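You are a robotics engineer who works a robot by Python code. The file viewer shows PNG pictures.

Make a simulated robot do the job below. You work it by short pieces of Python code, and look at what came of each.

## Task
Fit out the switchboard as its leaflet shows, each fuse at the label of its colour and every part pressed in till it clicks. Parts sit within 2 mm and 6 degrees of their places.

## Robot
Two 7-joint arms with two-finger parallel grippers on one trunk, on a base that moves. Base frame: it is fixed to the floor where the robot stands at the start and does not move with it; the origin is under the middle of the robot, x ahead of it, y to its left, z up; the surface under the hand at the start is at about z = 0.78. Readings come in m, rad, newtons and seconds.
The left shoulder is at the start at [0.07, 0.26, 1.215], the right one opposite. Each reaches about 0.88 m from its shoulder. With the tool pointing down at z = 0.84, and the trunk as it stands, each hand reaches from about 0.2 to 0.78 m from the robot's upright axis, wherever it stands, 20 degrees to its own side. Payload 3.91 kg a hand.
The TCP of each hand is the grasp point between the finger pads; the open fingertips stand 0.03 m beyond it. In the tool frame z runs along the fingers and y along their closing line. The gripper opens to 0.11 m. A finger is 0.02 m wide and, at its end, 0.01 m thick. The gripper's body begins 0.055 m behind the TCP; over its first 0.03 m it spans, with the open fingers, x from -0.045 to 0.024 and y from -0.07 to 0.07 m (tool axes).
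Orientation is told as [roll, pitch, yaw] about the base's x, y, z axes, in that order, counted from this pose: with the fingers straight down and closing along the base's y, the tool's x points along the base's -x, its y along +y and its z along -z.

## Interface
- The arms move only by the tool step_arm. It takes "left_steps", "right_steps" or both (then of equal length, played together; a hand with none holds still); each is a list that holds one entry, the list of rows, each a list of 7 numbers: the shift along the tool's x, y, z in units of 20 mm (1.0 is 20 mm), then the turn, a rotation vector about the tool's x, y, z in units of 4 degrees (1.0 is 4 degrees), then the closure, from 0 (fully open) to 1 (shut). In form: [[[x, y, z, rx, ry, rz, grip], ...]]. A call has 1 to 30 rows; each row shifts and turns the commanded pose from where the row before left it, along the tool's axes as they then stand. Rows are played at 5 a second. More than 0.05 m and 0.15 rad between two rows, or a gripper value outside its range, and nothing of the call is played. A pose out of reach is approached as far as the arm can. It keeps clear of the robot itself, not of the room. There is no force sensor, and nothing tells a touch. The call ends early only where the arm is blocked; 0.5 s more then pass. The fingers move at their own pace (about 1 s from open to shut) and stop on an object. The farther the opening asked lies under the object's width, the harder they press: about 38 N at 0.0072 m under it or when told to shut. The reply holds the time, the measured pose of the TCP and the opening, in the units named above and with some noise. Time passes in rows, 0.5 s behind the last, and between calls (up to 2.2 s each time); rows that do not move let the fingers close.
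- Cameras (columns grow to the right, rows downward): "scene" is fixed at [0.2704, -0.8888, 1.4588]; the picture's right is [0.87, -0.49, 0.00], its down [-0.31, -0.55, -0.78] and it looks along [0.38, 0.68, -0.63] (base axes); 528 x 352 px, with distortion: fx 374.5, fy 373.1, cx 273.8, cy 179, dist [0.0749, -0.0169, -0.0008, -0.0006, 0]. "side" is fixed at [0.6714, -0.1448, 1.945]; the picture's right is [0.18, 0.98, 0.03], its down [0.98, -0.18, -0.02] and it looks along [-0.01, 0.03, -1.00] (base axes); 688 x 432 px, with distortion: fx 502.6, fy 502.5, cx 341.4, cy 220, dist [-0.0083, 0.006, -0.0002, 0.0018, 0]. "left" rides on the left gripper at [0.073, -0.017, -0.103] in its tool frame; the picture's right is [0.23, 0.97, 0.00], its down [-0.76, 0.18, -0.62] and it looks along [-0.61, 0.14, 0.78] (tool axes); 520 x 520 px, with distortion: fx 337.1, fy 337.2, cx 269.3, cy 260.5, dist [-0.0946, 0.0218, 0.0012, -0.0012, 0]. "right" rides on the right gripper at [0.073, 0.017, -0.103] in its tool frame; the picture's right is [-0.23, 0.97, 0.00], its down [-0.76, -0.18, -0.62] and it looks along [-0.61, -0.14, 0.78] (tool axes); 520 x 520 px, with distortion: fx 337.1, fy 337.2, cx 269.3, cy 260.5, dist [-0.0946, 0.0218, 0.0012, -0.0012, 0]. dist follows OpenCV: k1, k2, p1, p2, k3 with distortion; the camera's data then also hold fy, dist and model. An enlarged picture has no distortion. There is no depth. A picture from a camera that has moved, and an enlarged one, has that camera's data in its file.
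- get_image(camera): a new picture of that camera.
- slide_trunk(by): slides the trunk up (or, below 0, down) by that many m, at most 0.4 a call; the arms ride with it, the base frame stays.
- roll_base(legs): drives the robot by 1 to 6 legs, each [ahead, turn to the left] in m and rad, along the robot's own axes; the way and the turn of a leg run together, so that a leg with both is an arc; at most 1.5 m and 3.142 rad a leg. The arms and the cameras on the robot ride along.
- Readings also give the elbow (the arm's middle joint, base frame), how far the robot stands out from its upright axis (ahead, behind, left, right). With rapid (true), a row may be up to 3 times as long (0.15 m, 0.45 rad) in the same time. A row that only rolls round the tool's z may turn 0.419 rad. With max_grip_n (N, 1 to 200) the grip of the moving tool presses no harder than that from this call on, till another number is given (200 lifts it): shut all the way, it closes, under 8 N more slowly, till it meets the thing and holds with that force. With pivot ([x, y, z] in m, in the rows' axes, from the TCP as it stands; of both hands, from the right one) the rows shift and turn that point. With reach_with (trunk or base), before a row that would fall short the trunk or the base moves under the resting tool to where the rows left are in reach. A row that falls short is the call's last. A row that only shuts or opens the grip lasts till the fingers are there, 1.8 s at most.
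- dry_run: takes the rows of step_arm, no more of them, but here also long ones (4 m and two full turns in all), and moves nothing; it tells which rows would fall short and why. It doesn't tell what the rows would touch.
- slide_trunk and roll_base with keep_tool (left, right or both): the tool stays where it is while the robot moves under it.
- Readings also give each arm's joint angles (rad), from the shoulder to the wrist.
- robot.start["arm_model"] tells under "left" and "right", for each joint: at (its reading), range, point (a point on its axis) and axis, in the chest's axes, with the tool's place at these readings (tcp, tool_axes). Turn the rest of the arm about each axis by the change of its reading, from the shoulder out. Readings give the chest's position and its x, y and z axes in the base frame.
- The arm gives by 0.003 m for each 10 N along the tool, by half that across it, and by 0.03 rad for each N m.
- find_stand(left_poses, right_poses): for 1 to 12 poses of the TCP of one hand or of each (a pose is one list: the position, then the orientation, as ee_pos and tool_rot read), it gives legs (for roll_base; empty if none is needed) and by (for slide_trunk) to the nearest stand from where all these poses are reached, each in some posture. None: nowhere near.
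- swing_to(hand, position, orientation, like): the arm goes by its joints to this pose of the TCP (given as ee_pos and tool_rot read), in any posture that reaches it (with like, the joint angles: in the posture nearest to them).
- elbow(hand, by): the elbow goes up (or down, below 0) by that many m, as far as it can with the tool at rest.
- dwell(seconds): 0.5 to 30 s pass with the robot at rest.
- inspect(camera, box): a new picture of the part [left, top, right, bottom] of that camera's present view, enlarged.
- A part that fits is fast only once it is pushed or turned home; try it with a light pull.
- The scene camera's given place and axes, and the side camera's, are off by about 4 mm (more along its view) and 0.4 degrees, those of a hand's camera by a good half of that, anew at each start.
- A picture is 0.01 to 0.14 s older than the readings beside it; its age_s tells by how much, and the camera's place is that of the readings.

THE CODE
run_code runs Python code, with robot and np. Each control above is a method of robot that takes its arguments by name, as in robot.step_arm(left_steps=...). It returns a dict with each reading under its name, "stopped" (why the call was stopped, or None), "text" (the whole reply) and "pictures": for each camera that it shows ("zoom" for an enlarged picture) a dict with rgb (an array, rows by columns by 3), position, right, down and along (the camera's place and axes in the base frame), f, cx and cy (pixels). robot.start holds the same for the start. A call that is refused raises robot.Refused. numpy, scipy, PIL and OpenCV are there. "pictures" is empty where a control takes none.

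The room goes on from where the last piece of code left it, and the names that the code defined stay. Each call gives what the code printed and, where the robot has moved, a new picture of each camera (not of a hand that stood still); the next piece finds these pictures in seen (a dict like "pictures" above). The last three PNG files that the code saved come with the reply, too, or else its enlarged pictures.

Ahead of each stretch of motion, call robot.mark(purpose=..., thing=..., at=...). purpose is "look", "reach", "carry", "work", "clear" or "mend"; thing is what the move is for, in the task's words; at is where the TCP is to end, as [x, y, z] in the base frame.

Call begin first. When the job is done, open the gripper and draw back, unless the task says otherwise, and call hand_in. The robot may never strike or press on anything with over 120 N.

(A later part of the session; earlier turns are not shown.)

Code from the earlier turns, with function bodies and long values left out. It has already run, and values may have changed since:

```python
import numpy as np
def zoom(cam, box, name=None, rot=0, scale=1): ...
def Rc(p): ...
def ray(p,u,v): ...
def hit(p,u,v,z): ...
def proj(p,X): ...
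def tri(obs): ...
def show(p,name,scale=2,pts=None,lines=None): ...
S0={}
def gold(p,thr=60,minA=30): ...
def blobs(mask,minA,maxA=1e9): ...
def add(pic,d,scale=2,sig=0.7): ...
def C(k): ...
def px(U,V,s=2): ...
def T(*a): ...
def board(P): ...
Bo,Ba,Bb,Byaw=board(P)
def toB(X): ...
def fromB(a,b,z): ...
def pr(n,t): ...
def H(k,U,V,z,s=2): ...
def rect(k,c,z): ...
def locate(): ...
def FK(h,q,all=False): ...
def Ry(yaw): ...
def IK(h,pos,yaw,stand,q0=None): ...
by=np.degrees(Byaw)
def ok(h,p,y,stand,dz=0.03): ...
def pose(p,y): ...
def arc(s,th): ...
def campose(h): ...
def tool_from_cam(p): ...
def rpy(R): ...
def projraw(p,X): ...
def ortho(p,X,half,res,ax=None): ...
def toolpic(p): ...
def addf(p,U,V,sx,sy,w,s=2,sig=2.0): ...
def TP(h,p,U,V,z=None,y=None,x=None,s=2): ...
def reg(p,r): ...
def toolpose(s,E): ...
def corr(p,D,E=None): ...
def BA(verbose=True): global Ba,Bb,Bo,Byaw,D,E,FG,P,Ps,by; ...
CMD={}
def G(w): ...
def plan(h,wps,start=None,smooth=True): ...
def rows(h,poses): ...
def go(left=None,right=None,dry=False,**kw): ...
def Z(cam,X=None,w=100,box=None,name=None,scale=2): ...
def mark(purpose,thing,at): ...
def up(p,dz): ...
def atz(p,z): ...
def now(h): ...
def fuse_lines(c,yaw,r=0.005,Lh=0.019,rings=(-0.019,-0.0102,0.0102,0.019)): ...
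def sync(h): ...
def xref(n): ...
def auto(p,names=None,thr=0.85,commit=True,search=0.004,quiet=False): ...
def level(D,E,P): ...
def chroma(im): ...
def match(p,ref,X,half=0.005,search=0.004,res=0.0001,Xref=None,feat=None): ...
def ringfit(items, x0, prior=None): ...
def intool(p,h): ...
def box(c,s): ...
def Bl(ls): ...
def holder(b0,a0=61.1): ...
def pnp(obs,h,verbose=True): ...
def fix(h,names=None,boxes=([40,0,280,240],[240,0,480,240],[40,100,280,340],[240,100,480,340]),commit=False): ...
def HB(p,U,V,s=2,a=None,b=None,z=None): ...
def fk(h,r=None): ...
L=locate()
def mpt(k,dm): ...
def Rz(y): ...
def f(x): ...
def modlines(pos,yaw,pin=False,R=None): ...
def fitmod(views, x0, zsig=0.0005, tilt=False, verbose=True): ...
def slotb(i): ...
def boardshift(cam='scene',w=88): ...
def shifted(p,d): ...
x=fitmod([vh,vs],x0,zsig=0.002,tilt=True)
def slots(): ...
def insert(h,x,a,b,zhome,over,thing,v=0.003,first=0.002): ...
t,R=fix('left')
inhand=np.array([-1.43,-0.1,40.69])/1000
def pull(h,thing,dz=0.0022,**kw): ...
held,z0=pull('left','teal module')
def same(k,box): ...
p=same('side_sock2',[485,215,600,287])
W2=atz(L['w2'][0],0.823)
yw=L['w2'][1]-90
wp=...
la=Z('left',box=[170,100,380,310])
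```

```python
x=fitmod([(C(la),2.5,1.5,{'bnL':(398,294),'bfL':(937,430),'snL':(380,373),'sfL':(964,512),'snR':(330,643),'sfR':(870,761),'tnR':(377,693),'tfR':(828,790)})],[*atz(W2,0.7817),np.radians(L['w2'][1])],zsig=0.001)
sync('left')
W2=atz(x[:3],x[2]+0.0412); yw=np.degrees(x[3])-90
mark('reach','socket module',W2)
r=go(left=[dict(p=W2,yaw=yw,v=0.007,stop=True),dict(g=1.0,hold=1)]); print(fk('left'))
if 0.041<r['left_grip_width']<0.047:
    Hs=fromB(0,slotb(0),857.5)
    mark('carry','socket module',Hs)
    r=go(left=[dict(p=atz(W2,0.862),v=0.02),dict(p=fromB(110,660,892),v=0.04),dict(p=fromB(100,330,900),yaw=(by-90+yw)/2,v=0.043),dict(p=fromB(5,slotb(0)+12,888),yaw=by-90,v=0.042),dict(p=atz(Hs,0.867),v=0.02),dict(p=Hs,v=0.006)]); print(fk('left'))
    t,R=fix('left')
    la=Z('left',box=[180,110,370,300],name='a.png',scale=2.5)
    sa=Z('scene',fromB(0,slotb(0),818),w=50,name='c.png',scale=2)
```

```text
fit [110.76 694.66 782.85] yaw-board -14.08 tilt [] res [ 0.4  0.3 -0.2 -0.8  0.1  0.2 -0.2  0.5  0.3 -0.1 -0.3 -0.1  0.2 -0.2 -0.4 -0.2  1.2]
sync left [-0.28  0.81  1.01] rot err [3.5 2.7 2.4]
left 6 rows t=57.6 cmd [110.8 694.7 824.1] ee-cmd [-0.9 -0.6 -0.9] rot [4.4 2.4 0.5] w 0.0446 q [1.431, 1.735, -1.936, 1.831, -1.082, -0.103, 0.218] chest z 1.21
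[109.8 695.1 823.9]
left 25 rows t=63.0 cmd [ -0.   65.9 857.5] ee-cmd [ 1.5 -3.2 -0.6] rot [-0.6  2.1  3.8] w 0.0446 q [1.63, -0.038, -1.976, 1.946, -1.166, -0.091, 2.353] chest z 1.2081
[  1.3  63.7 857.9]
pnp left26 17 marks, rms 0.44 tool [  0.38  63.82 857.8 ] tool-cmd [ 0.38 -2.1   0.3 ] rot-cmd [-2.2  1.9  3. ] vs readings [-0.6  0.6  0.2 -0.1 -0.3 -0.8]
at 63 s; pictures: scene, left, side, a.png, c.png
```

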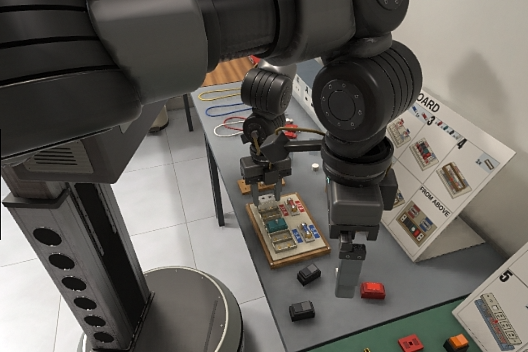

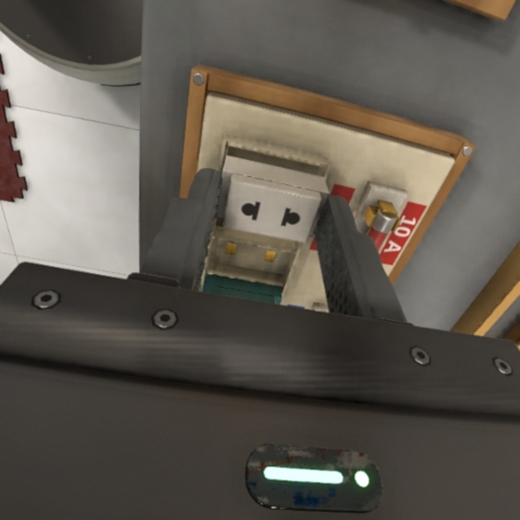

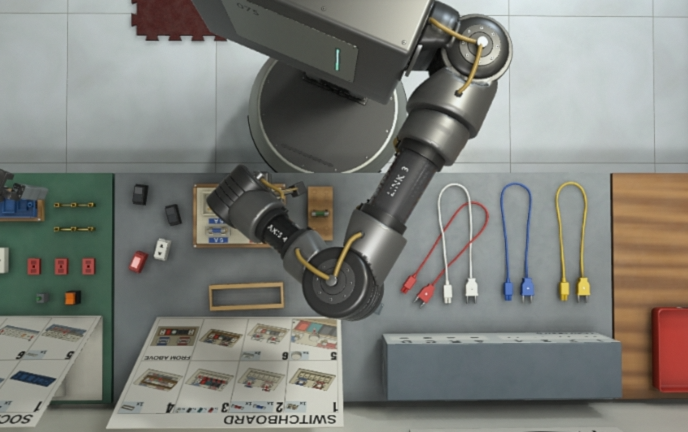

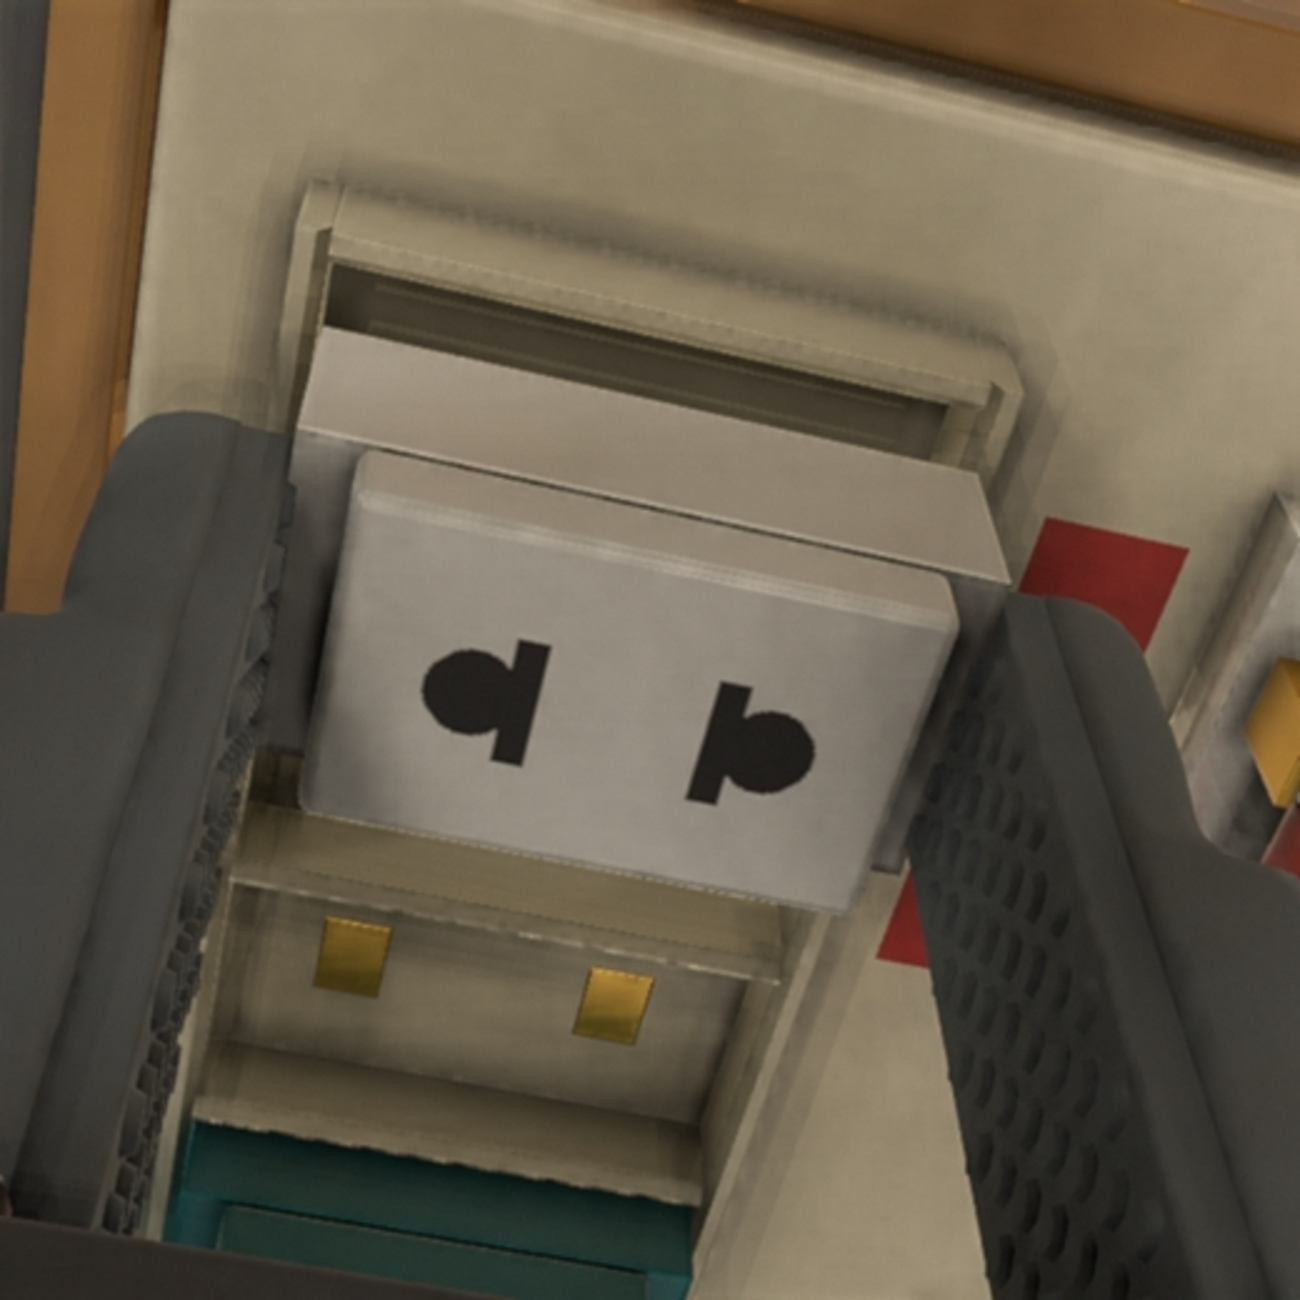

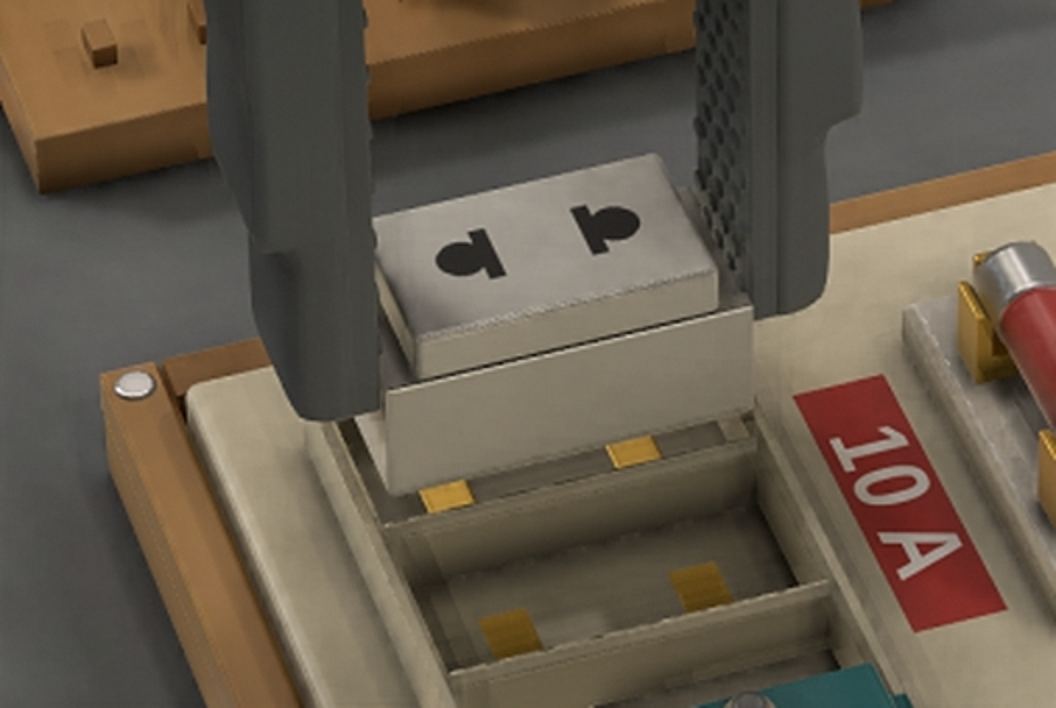

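```python
d=boardshift()
t,R=now('left'); x0=[*(t-[0,0,0.041]),Byaw]
vh=(C(la),2.5,1.2,{'bnL':(325,325),'bfL':(977,474),'snL':(298,428),'sfL':(1011,584),'sfR':(898,872),'tnR':(300,808),'tfR':(849,914)})
vs=(shifted(sa,d),2,1.2,{'bnR':(390,495),'bfR':(752,407),'snR':(387,390),'sfR':(753,308),'tfL':(656,153)})
x1=fitmod([vh],x0,zsig=0.002,tilt=True); x=fitmod([vh,vs],x0,zsig=0.002,tilt=True)
inhand=R.T@(x[:3]-t); print('in hand',inhand*1000)
if np.linalg.norm(x1[:2]-x[:2])<0.0005:
    r,home=insert('left',x,0,slotb(0),802,0.008,'socket module')
    t,R=fix('left'); print('module',toB(t+R@inhand))
    la2=Z('left',box=[180,110,370,300],name='a.png',scale=2)
    sa=Z('scene',fromB(0,slotb(0),818),w=50,name='c.png',scale=2)
```

```text
board shift scene 28 [-0.13 -0.36  0.  ] yaw deg 0.03
fit [  0.18  64.62 815.76] yaw-board 0.04 tilt [-0.13  0.03] res [-0.  -0.4 -0.3 -0.7 -0.2 -0.1 -0.3  0.2  0.3  0.9  0.8 -0.  -0.3  0.2 -0.5 -0.2  0. ]
fit [  0.34  64.32 815.15] yaw-board 0.04 tilt [0.02 0.08] res [ 0.9  0.3 -0.4 -0.5  0.9  0.6 -0.5  0.5  0.4  0.6  1.9 -0.  -0.2 -0.1 -0.5  0.  -0.8  0.5 -1.3  0.7 -1.5 -1.2 -1.   0.2 -0.8  0.   0.1]
in hand [ 0.6012  0.0277 42.6516]
sync left [ 0.38 -2.1   0.3 ] rot err [-2.2  1.9  3. ]
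left 11 rows t=65.4 cmd [  0.   65.4 836.7] ee-cmd [-0.8 -0.2  6.6] rot [-2.1 -0.6  1.4] w 0.0446 q [1.613, -0.044, -2.011, 1.932, -1.141, -0.113, 2.342] chest z 1.2069
[ -0.2  65.4 843.4]
pnp left27 11 marks, rms 0.45 tool [ -0.    65.45 844.53] tool-cmd [-0.04  0.02  7.88] rot-cmd [-2.9 -1.3  3.5] vs readings [-0.  -0.3  0.5 -0.1 -0.2  0.3]
module [  0.1019  65.9389 801.8791]
at 65 s; pictures: scene, left, side, a.png, c.png
```

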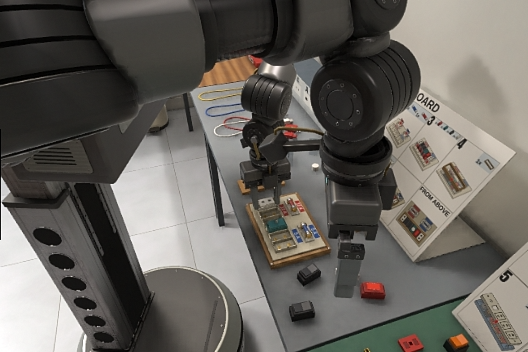

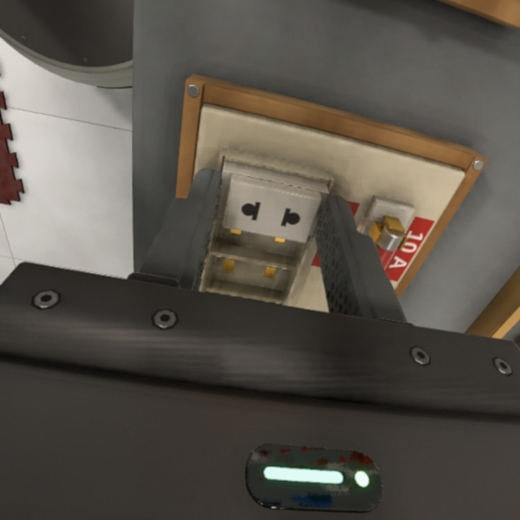

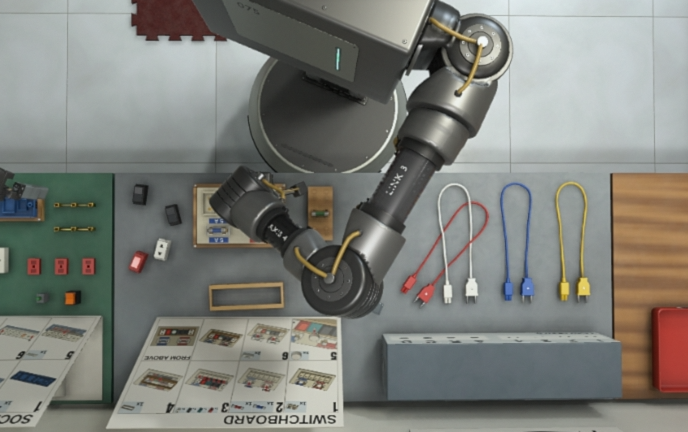

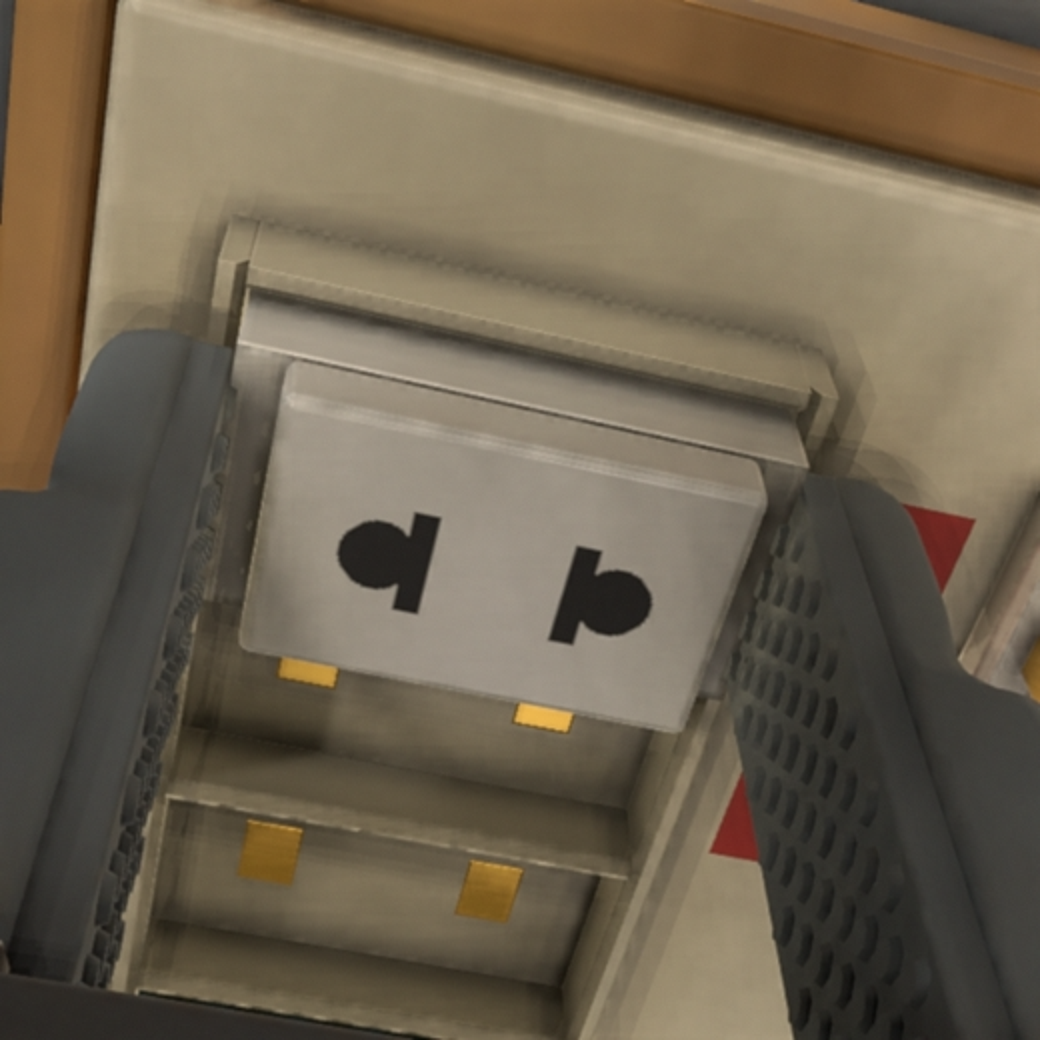

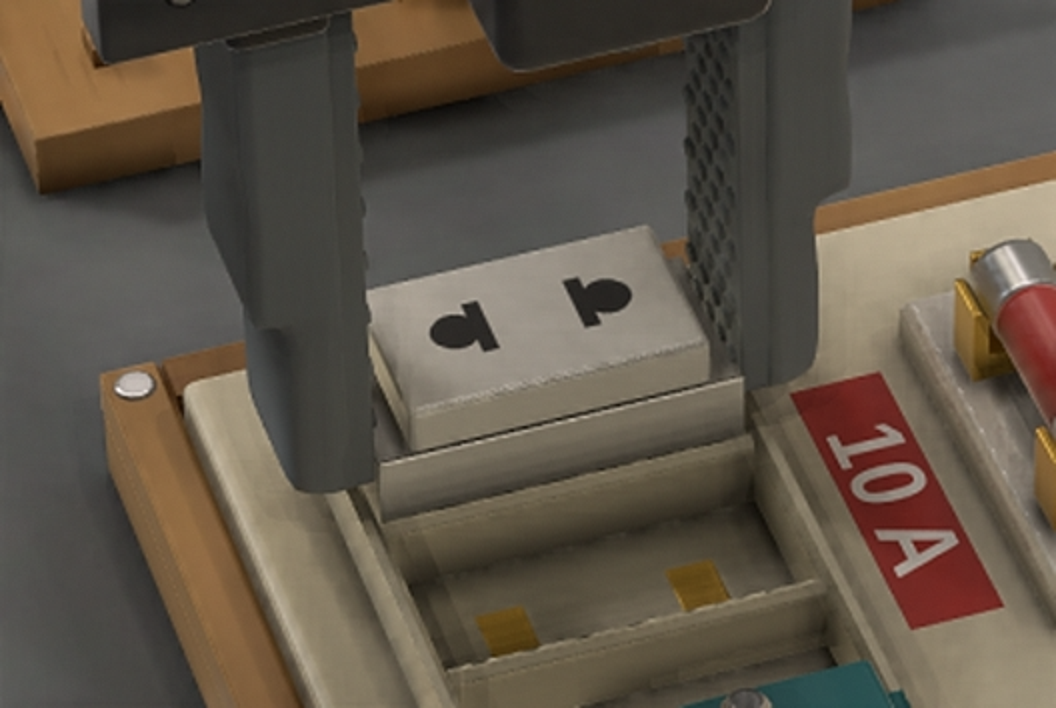

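```python
held,z0=pull('left','socket module')
p=Z('side',box=[100,170,250,290],name='b.png')
B1=atz(L['b1'][0],0.823); y1=L['b1'][1]+90
if held:
    c=CMD['left']['p'].copy()
    mark('clear','socket module',atz(c,0.872))
    r=go(left=[dict(p=atz(c,z0),n=1,stop=True),dict(g=G(0.056),hold=1),dict(p=atz(c,0.87),v=0.015)])
    wl=[dict(p=fromB(15,85,895)),dict(p=fromB(150,270,930),v=0.025)]
    wr=[dict(p=atz(B1,0.885),yaw=y1,g=G(0.056)),dict(p=atz(B1,0.862),v=0.02),dict(p=atz(B1,0.842),v=0.01)]
    go(left=wl,right=wr,dry=True)
```

```text
left 6 rows t=66.6 cmd [  0.   65.4 846.7] ee-cmd [ 1.4  0.8 -1.7] rot [2.3 1.6 2.4] w 0.0446 q [1.618, -0.044, -2.004, 1.939, -1.147, -0.108, 2.349] chest z 1.207
[  0.1  64.5 846. ]
pnp left28 12 marks, rms 0.59 tool [  0.09  65.34 844.81] tool-cmd [ 0.06 -0.09 -1.92] rot-cmd [1.1 0.9 3.6] vs readings [-0.4 -0.9 -0.7 -0.7 -0.1  0.9]
board shift scene 28 [0.1  1.35 0.  ] yaw deg -0.04
rise against the board 0.28 held True
left 4 rows t=68.0 cmd [  0.   65.4 870. ] ee-cmd [ 1.1 -0.1 -0.7] rot [ 2.  -0.4  2.4] w 0.0561 q [1.663, -0.031, -1.963, 1.977, -1.171, -0.066, 2.377] chest z 1.2073
19 rows: every row is in reach
at 68 s; pictures: scene, left, side, b.png
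```

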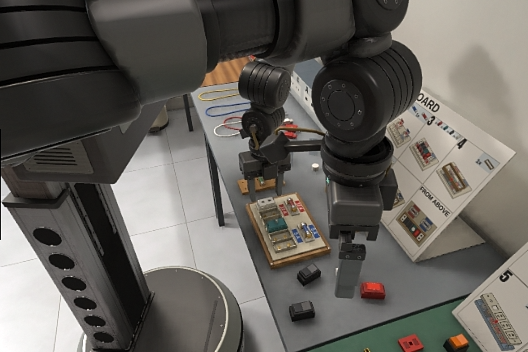

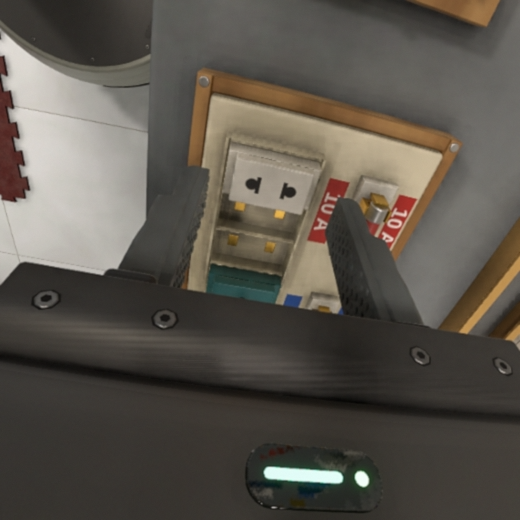

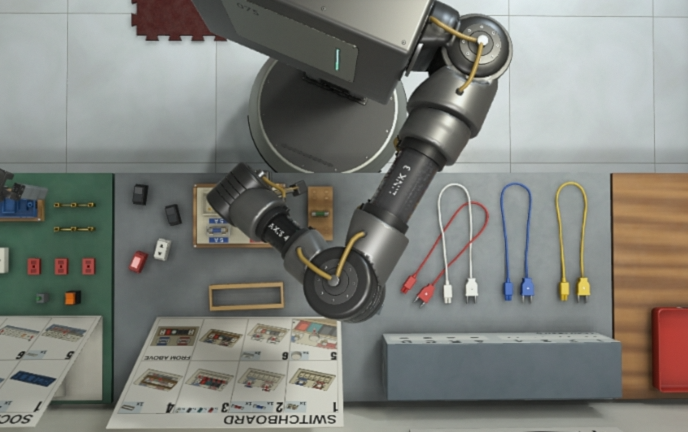

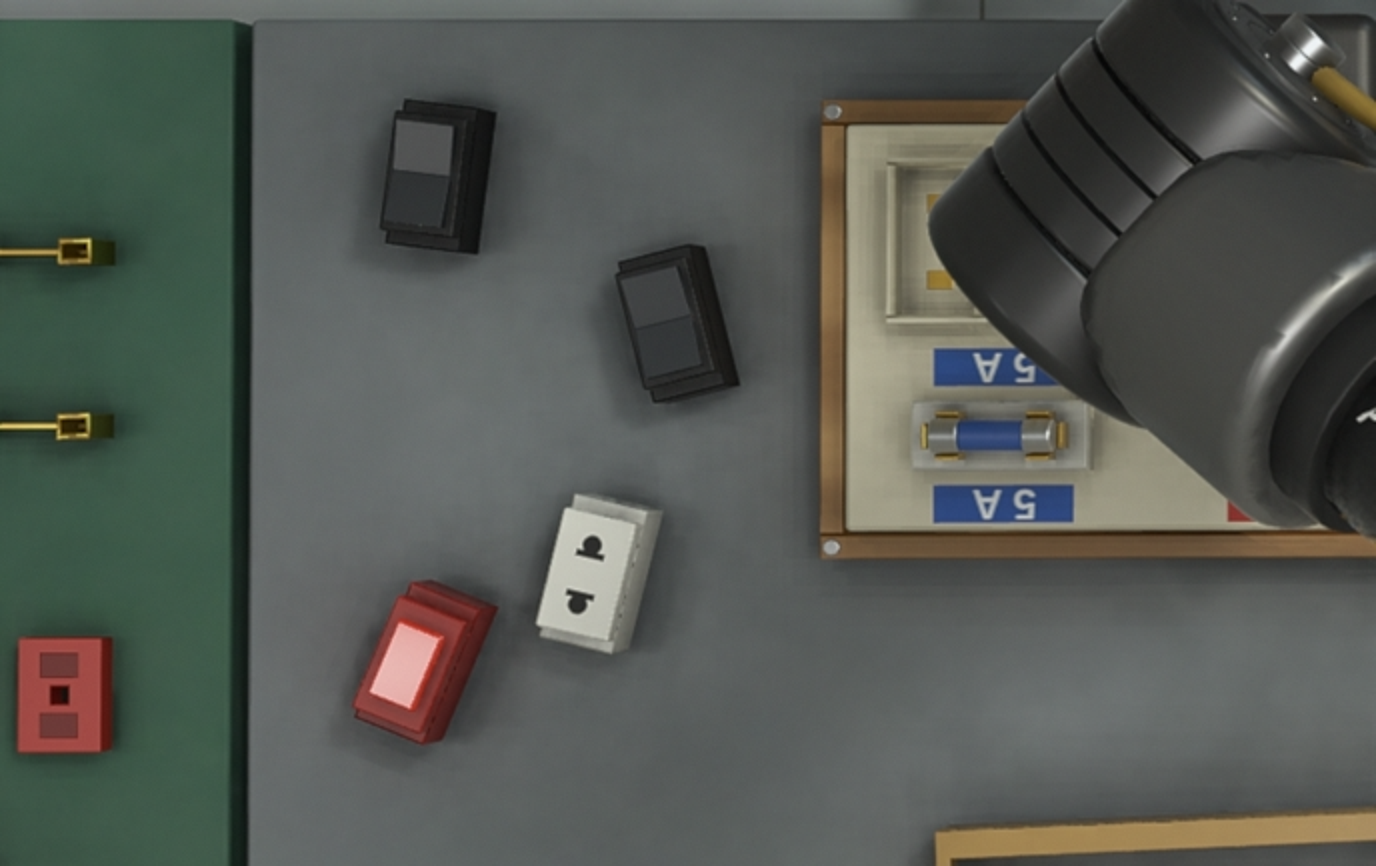

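```python
mark('reach','black switch module',B1)
r=go(left=wl,right=wr); print(fk('right'))
la=Z('right',box=[160,100,370,310]); show(la,'a.png',2.5,lines=[proj(C(la),l) for l in modlines(atz(B1,0.7817),L['b1'][1])])
```

```text
left 19 rows t=72.1 cmd [150. 270. 930.] ee-cmd [ 1.9 -0.1 -2.3] rot [2.3 1.6 2.4] w 0.0561 q [1.84, 0.654, -2.075, 2.136, -1.175, 0.005, 1.826] chest z 1.2156
right 19 rows t=72.1 cmd [ -21.4 -225.2  842. ] ee-cmd [ 1.5 -0.2 -2.6] rot [ 0.9  2.9 -5.1] w 0.0556 q [1.674, 0.572, -2.185, 1.887, -1.014, -0.08, 0.99] chest z 1.2156
[ -20.2 -224.5  839.5]
at 72 s; pictures: scene, right, left, side, a.png
```

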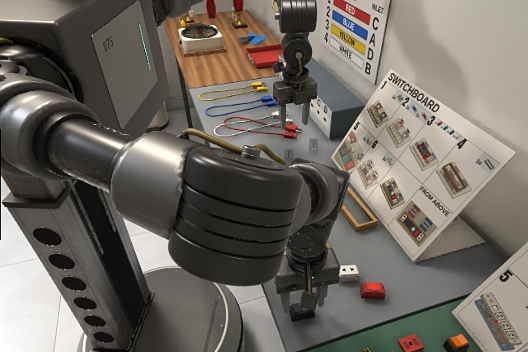

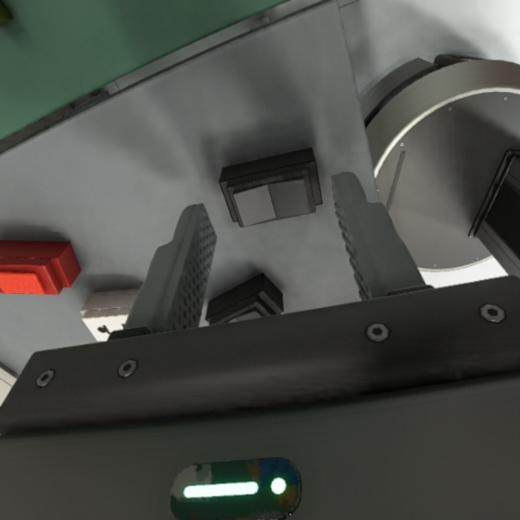

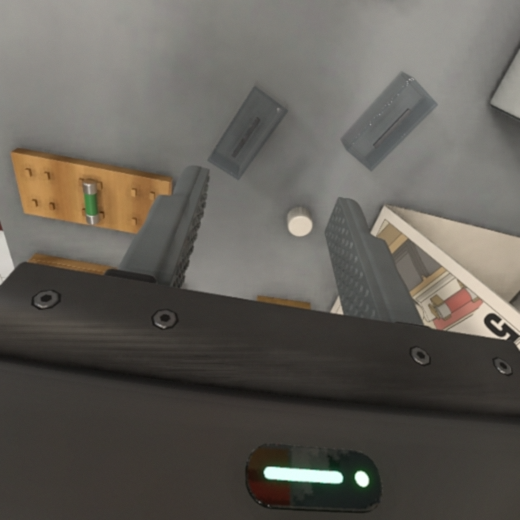

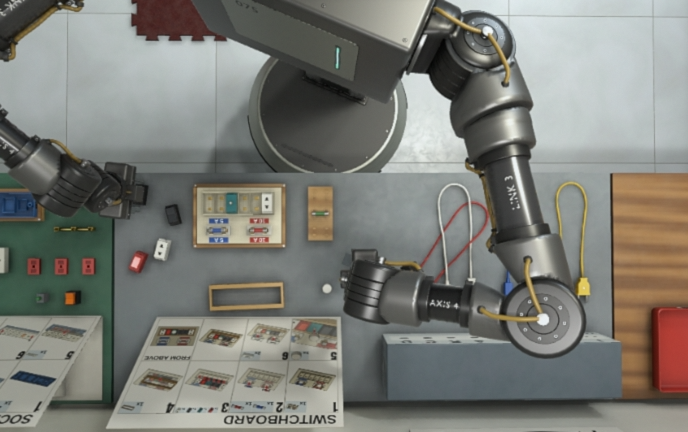

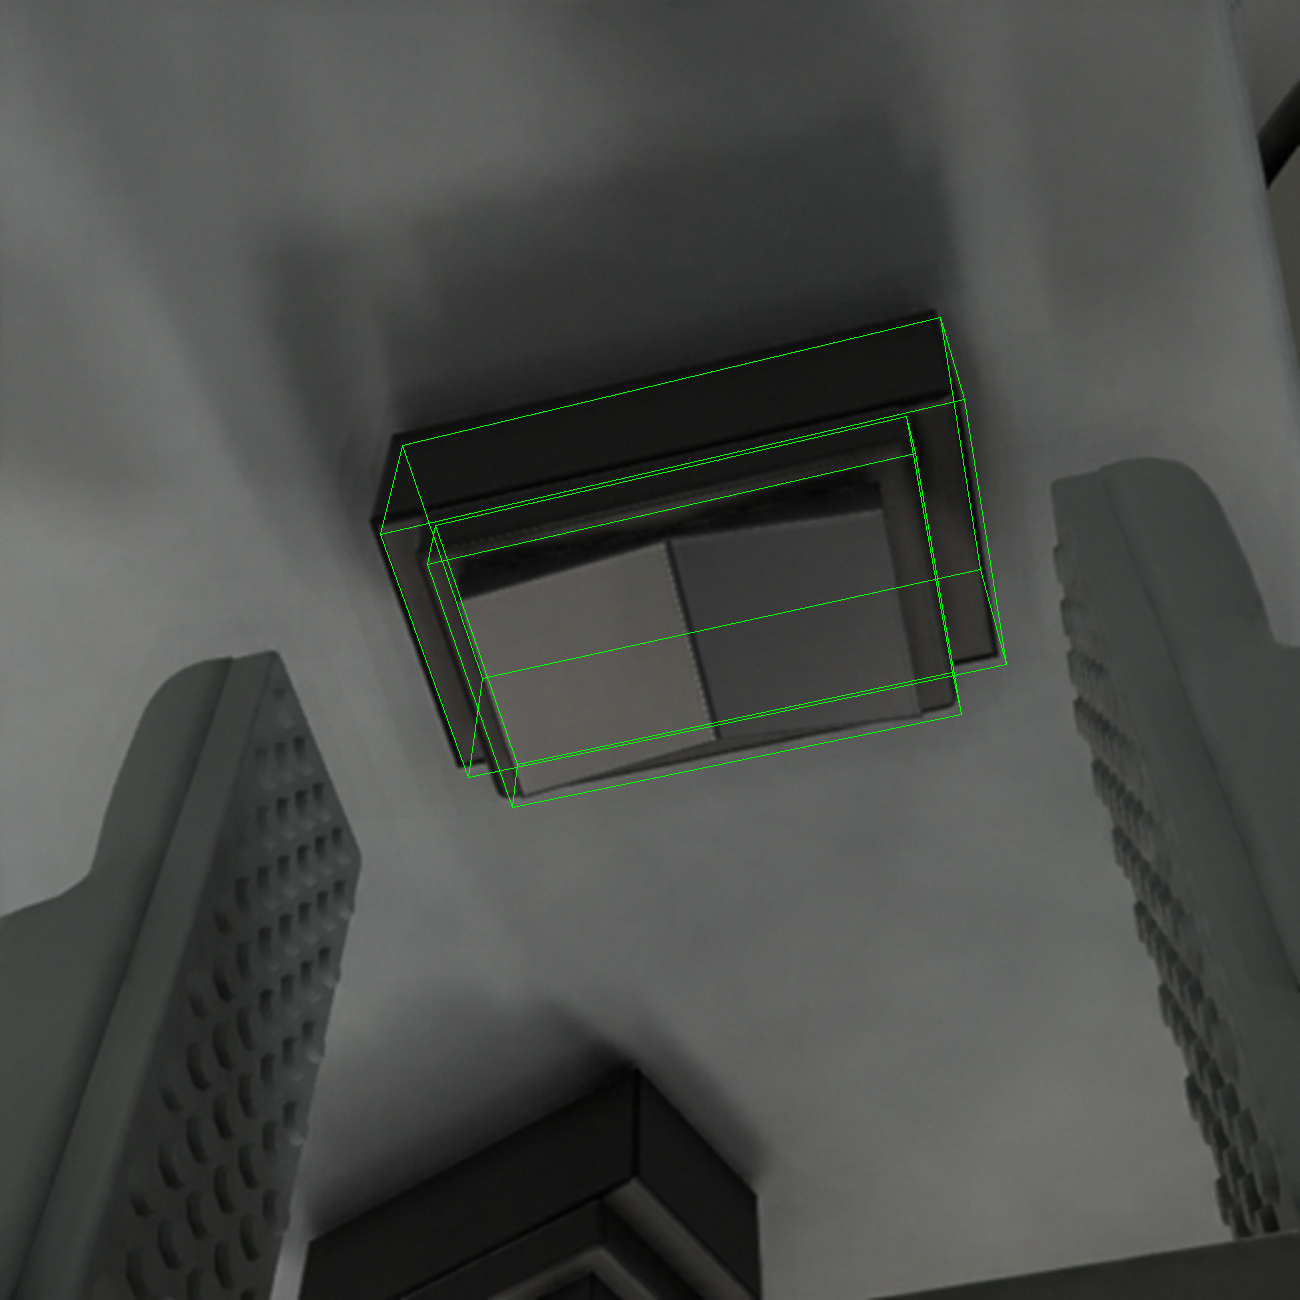

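```python
def fetch(h,pts,pic,x0,slot,thing,via=None):
    x=fitmod([(C(pic),2.5,1.5,pts)],x0,zsig=0.0015); sync(h)
    sg=90 if h=='right' else -90
    g=atz(x[:3],x[2]+0.041); yg=np.degrees(x[3])+sg
    mark('reach',thing,g)
    r=go(**{h:[dict(p=g,yaw=yg,v=0.007,stop=True),dict(g=1.0,hold=1)]}); print(fk(h))
    assert 0.041<r[h+'_grip_width']<0.047
    Hs=fromB(0,slotb(slot),857.0); a=atz(g,0.888); b=atz(Hs,0.888); u=(b-a)/np.linalg.norm(b-a)
    mark('carry',thing,Hs)
    r=go(**{h:[dict(p=atz(g,0.866),v=0.022),dict(p=a+u*0.022,v=0.035),dict(p=b-u*0.004,yaw=by+sg),dict(p=atz(Hs,0.872),v=0.016),dict(p=Hs,v=0.006)]}); print(fk(h))
    return fix(h)
t,R=fetch('right',{'bfR':(393,435),'bnR':(934,311),'sfR':(371,521),'snR':(958,393),'snL':(997,656),'sfL':(459,768),'tfL':(499,798),'tnL':(955,706)},la,[*atz(B1,0.7817),np.radians(L['b1'][1])],1,'black switch module')
la=Z('right',box=[170,115,360,305],name='a.png',scale=2.5)
```

```text
fit [ -21.07 -226.29  781.76] yaw-board -7.23 tilt [] res [ 0.2 -0.4 -0.  -0.3 -0.   0.3 -0.2 -0.5  0.2  0.5 -0.3 -0.   0.8  0.  -0.6  0.4  0. ]
sync right [ 1.61  0.2  -2.24] rot err [ 2.   2.5 -4.7]
right 6 rows t=74.4 cmd [ -21.1 -226.3  822.8] ee-cmd [-0.4 -2.4 -0.6] rot [0.9 2.9 3.4] w 0.0447 q [1.616, 0.59, -2.14, 1.864, -1.04, -0.11, 0.958] chest z 1.2134
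[ -22.3 -227.1  823.7]
right 17 rows t=78.1 cmd [  0.   39.6 857. ] ee-cmd [-1.3 -0.1  3.1] rot [0.5 2.9 0.2] w 0.0447 q [1.623, -0.042, -1.979, 1.911, -1.164, -0.082, 1.525] chest z 1.2123
[ -2.1  39.9 858.6]
pnp right32 26 marks, rms 0.69 tool [ -1.87  39.75 858.82] tool-cmd [-1.87  0.2   1.82] rot-cmd [1.  0.6 0.9] vs readings [-0.5 -0.1 -0.4  0.5 -1.   0.2]
at 78 s; pictures: scene, right, side, a.png
```

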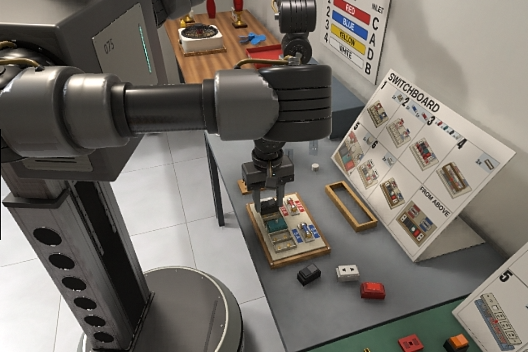

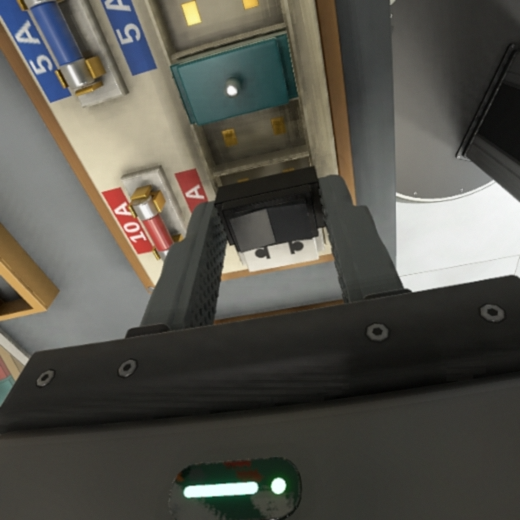

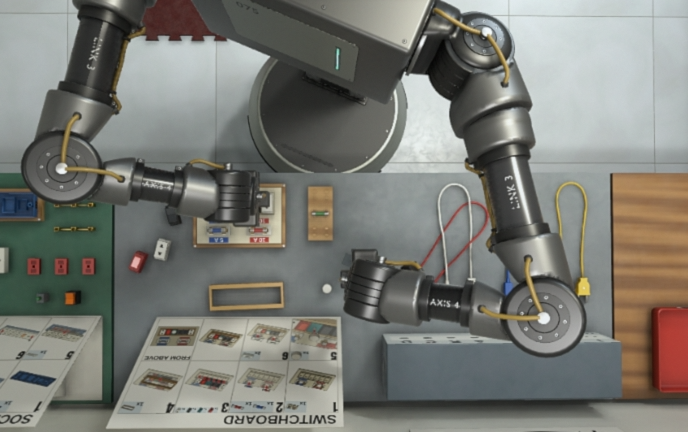

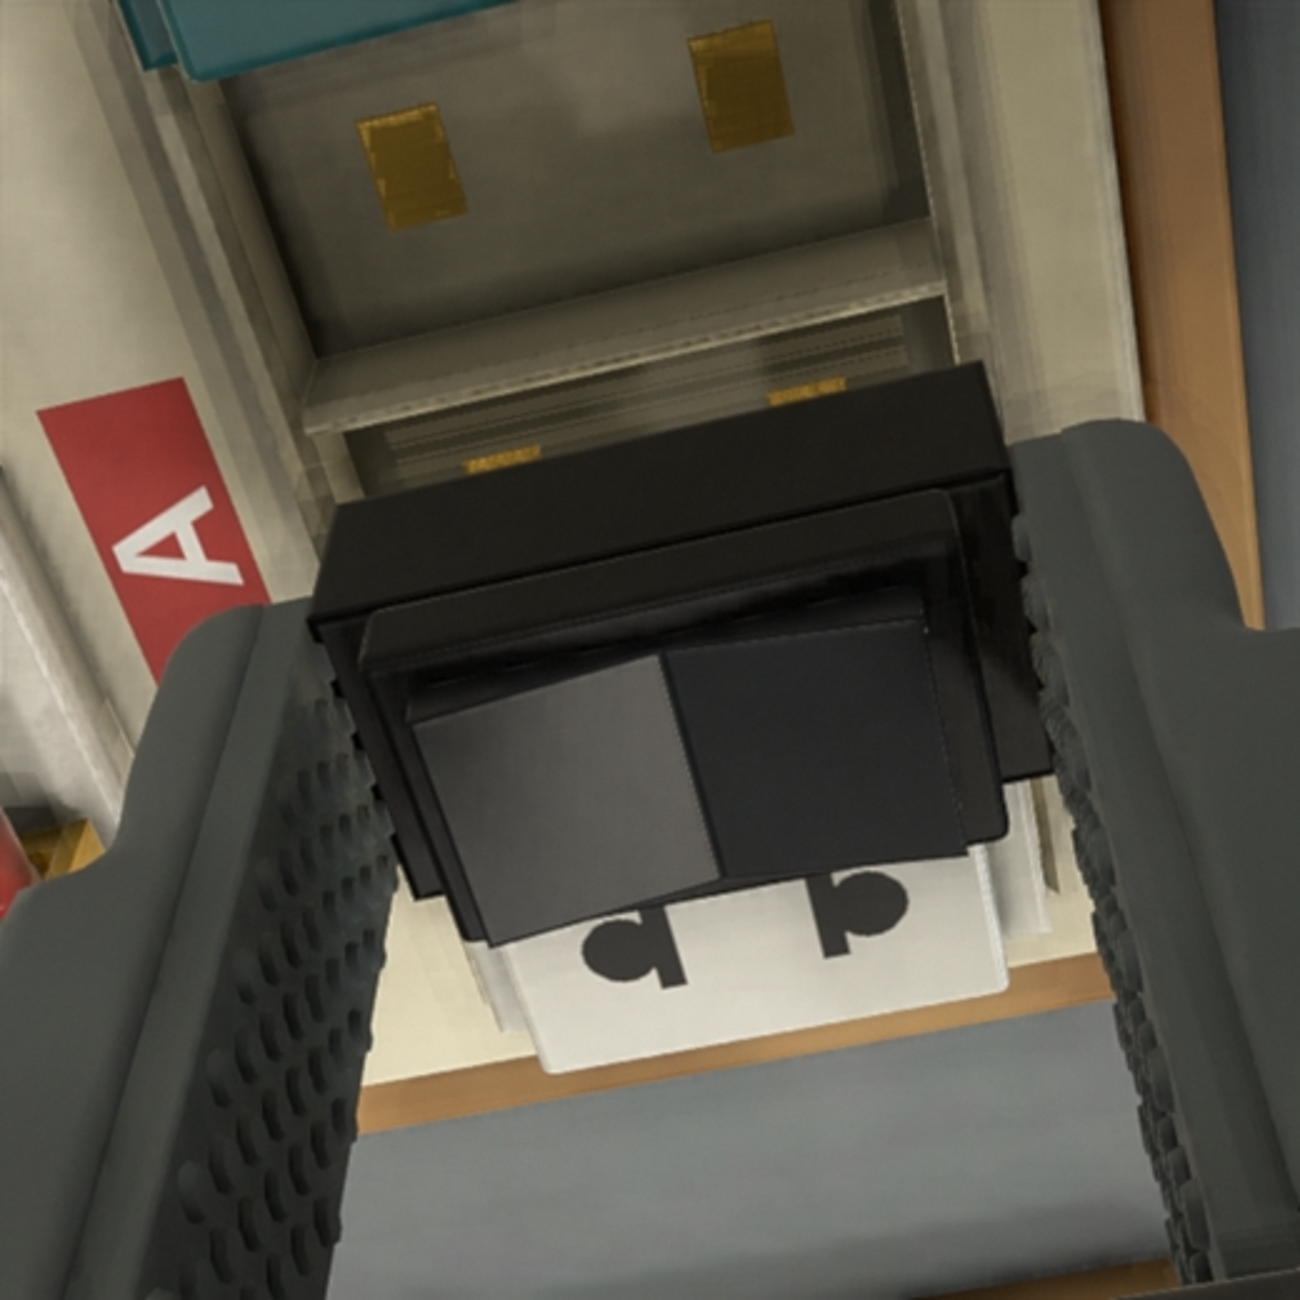

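```python
d=boardshift()
x0=[*(t-[0,0,0.041]),Byaw]
x=fitmod([(C(la),2.5,1.2,{'bfR':(339,504),'bnR':(982,361),'sfR':(307,623),'snR':(1011,470),'sfL':(414,901),'snL':(1057,773),'tnL':(1008,836),'tfL':(466,941)})],x0,zsig=0.001,tilt=True)
inhand=R.T@(x[:3]-t); print(inhand*1000)
sa=Z('scene',fromB(0,slotb(1),818),w=50); show(sa,'c.png',2,lines=[proj(shifted(sa,d),l) for l in modlines(x[:3],np.degrees(x[3]))])
```

```text
board shift scene 26 [-0.35  0.13  0.  ] yaw deg 0.05
fit [ -1.9   40.75 817.31] yaw-board 0.02 tilt [ 0.01 -0.14] res [-0.3 -0.1 -0.3 -0.6  0.3 -0.5 -0.  -0.4  0.4 -0.   0.5  0.4 -0.9  0.8  0.3  0.6 -0.5  0.  -0.2]
[-0.9633 -0.0046 41.5149]
at 78 s; pictures: c.png
```

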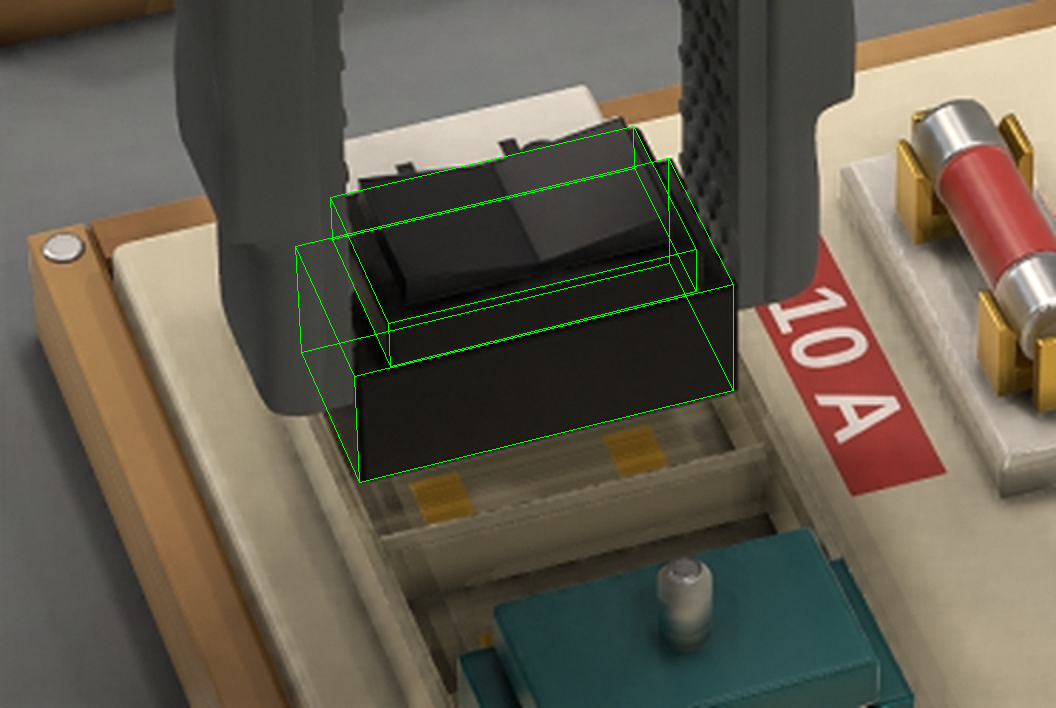

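```python
def seat(h,x,slot,thing):
    t,R=now(h); ih=R.T@(x[:3]-t)
    r,home=insert(h,x,0,slotb(slot),802,0.008,thing)
    t,R=fix(h); m=toB(t+R@ih); print('module',np.round(m,2))
    Z(h,box=[170,115,360,305],name='b.png',scale=1.5)
    if m[2]>802.7: return False,None
    held,z0=pull(h,thing)
    Z(h,box=[170,115,360,305],name='c.png',scale=1.5)
    return held,z0
def leave_to(h,z0,thing,nxt,nthing):
    c=CMD[h]['p'].copy()
    mark('clear',thing,atz(c,0.872))
    go(**{h:[dict(p=atz(c,z0),n=1,stop=True),dict(g=G(0.056),hold=1),dict(p=atz(c,0.871),v=0.015)]})
    g=atz(L[nxt][0],0.823); u=g-c; u[2]=0; u/=np.linalg.norm(u)
    mark('reach',nthing,g)
    go(**{h:[dict(p=atz(c,0.882)+u*0.025),dict(p=atz(g,0.874)-u*0.008,yaw=L[nxt][1]+90),dict(p=atz(g,0.858),v=0.02),dict(p=atz(g,0.842),v=0.01)]}); print(fk(h))
    p=Z(h,box=[160,100,370,310]); show(p,'a.png',2.5,lines=[proj(C(p),l) for l in modlines(atz(g,0.7817),L[nxt][1])]); return p
held,z0=seat('right',x,1,'black switch module')
if held: la=leave_to('right',z0,'black switch module','b2','second black switch module')
```

```text
sync right [-1.87  0.2   1.82] rot err [1.  0.6 0.9]
right 12 rows t=80.6 cmd [  0.   38.5 835.5] ee-cmd [ 0.6 -0.3  7.7] rot [0.2 1.  0.6] w 0.0447 q [1.59, -0.042, -2.0, 1.871, -1.152, -0.105, 1.489] chest z 1.2117
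[  1.6  38.4 842.6]
pnp right33 22 marks, rms 0.7 tool [ -0.18  38.38 843.26] tool-cmd [-0.21 -0.17  7.75] rot-cmd [ 0.9 -1.8  1.4] vs readings [-0.5  0.3  0.1  0.4 -1.1  0.8]
module [ -0.11  39.39 801.75]
right 3 rows t=81.4 cmd [  0.   38.5 845.5] ee-cmd [ 1.8 -0.8 -2.5] rot [0.5 2.9 0.6] w 0.0447 q [1.593, -0.042, -1.995, 1.878, -1.157, -0.103, 1.496] chest z 1.2122
[  1.8  38.5 844.7]
pnp right34 21 marks, rms 0.74 tool [ -0.04  38.33 843.68] tool-cmd [-0.06 -0.21 -1.79] rot-cmd [1.1 1.4 2. ] vs readings [-1.7 -0.4 -0.  -0.4 -0.8  1.5]
rise against the board 0.41 held True
right 4 rows t=82.9 cmd [  0.   38.5 871. ] ee-cmd [ 0.4 -0.  -0.5] rot [0.2 1.  0.6] w 0.0556 q [1.641, -0.031, -1.953, 1.92, -1.185, -0.061, 1.529] chest z 1.2125
right 10 rows t=85.1 cmd [  25.4 -150.2  842. ] ee-cmd [-1.  -1.4 -0.9] rot [ 3.2 -2.8  0.8] w 0.0556 q [1.651, 0.368, -2.121, 1.813, -1.044, -0.047, 0.764] chest z 1.2126
[  24.6 -150.9  840.6]
at 85 s; pictures: scene, right, side, b.png, c.png, a.png
```

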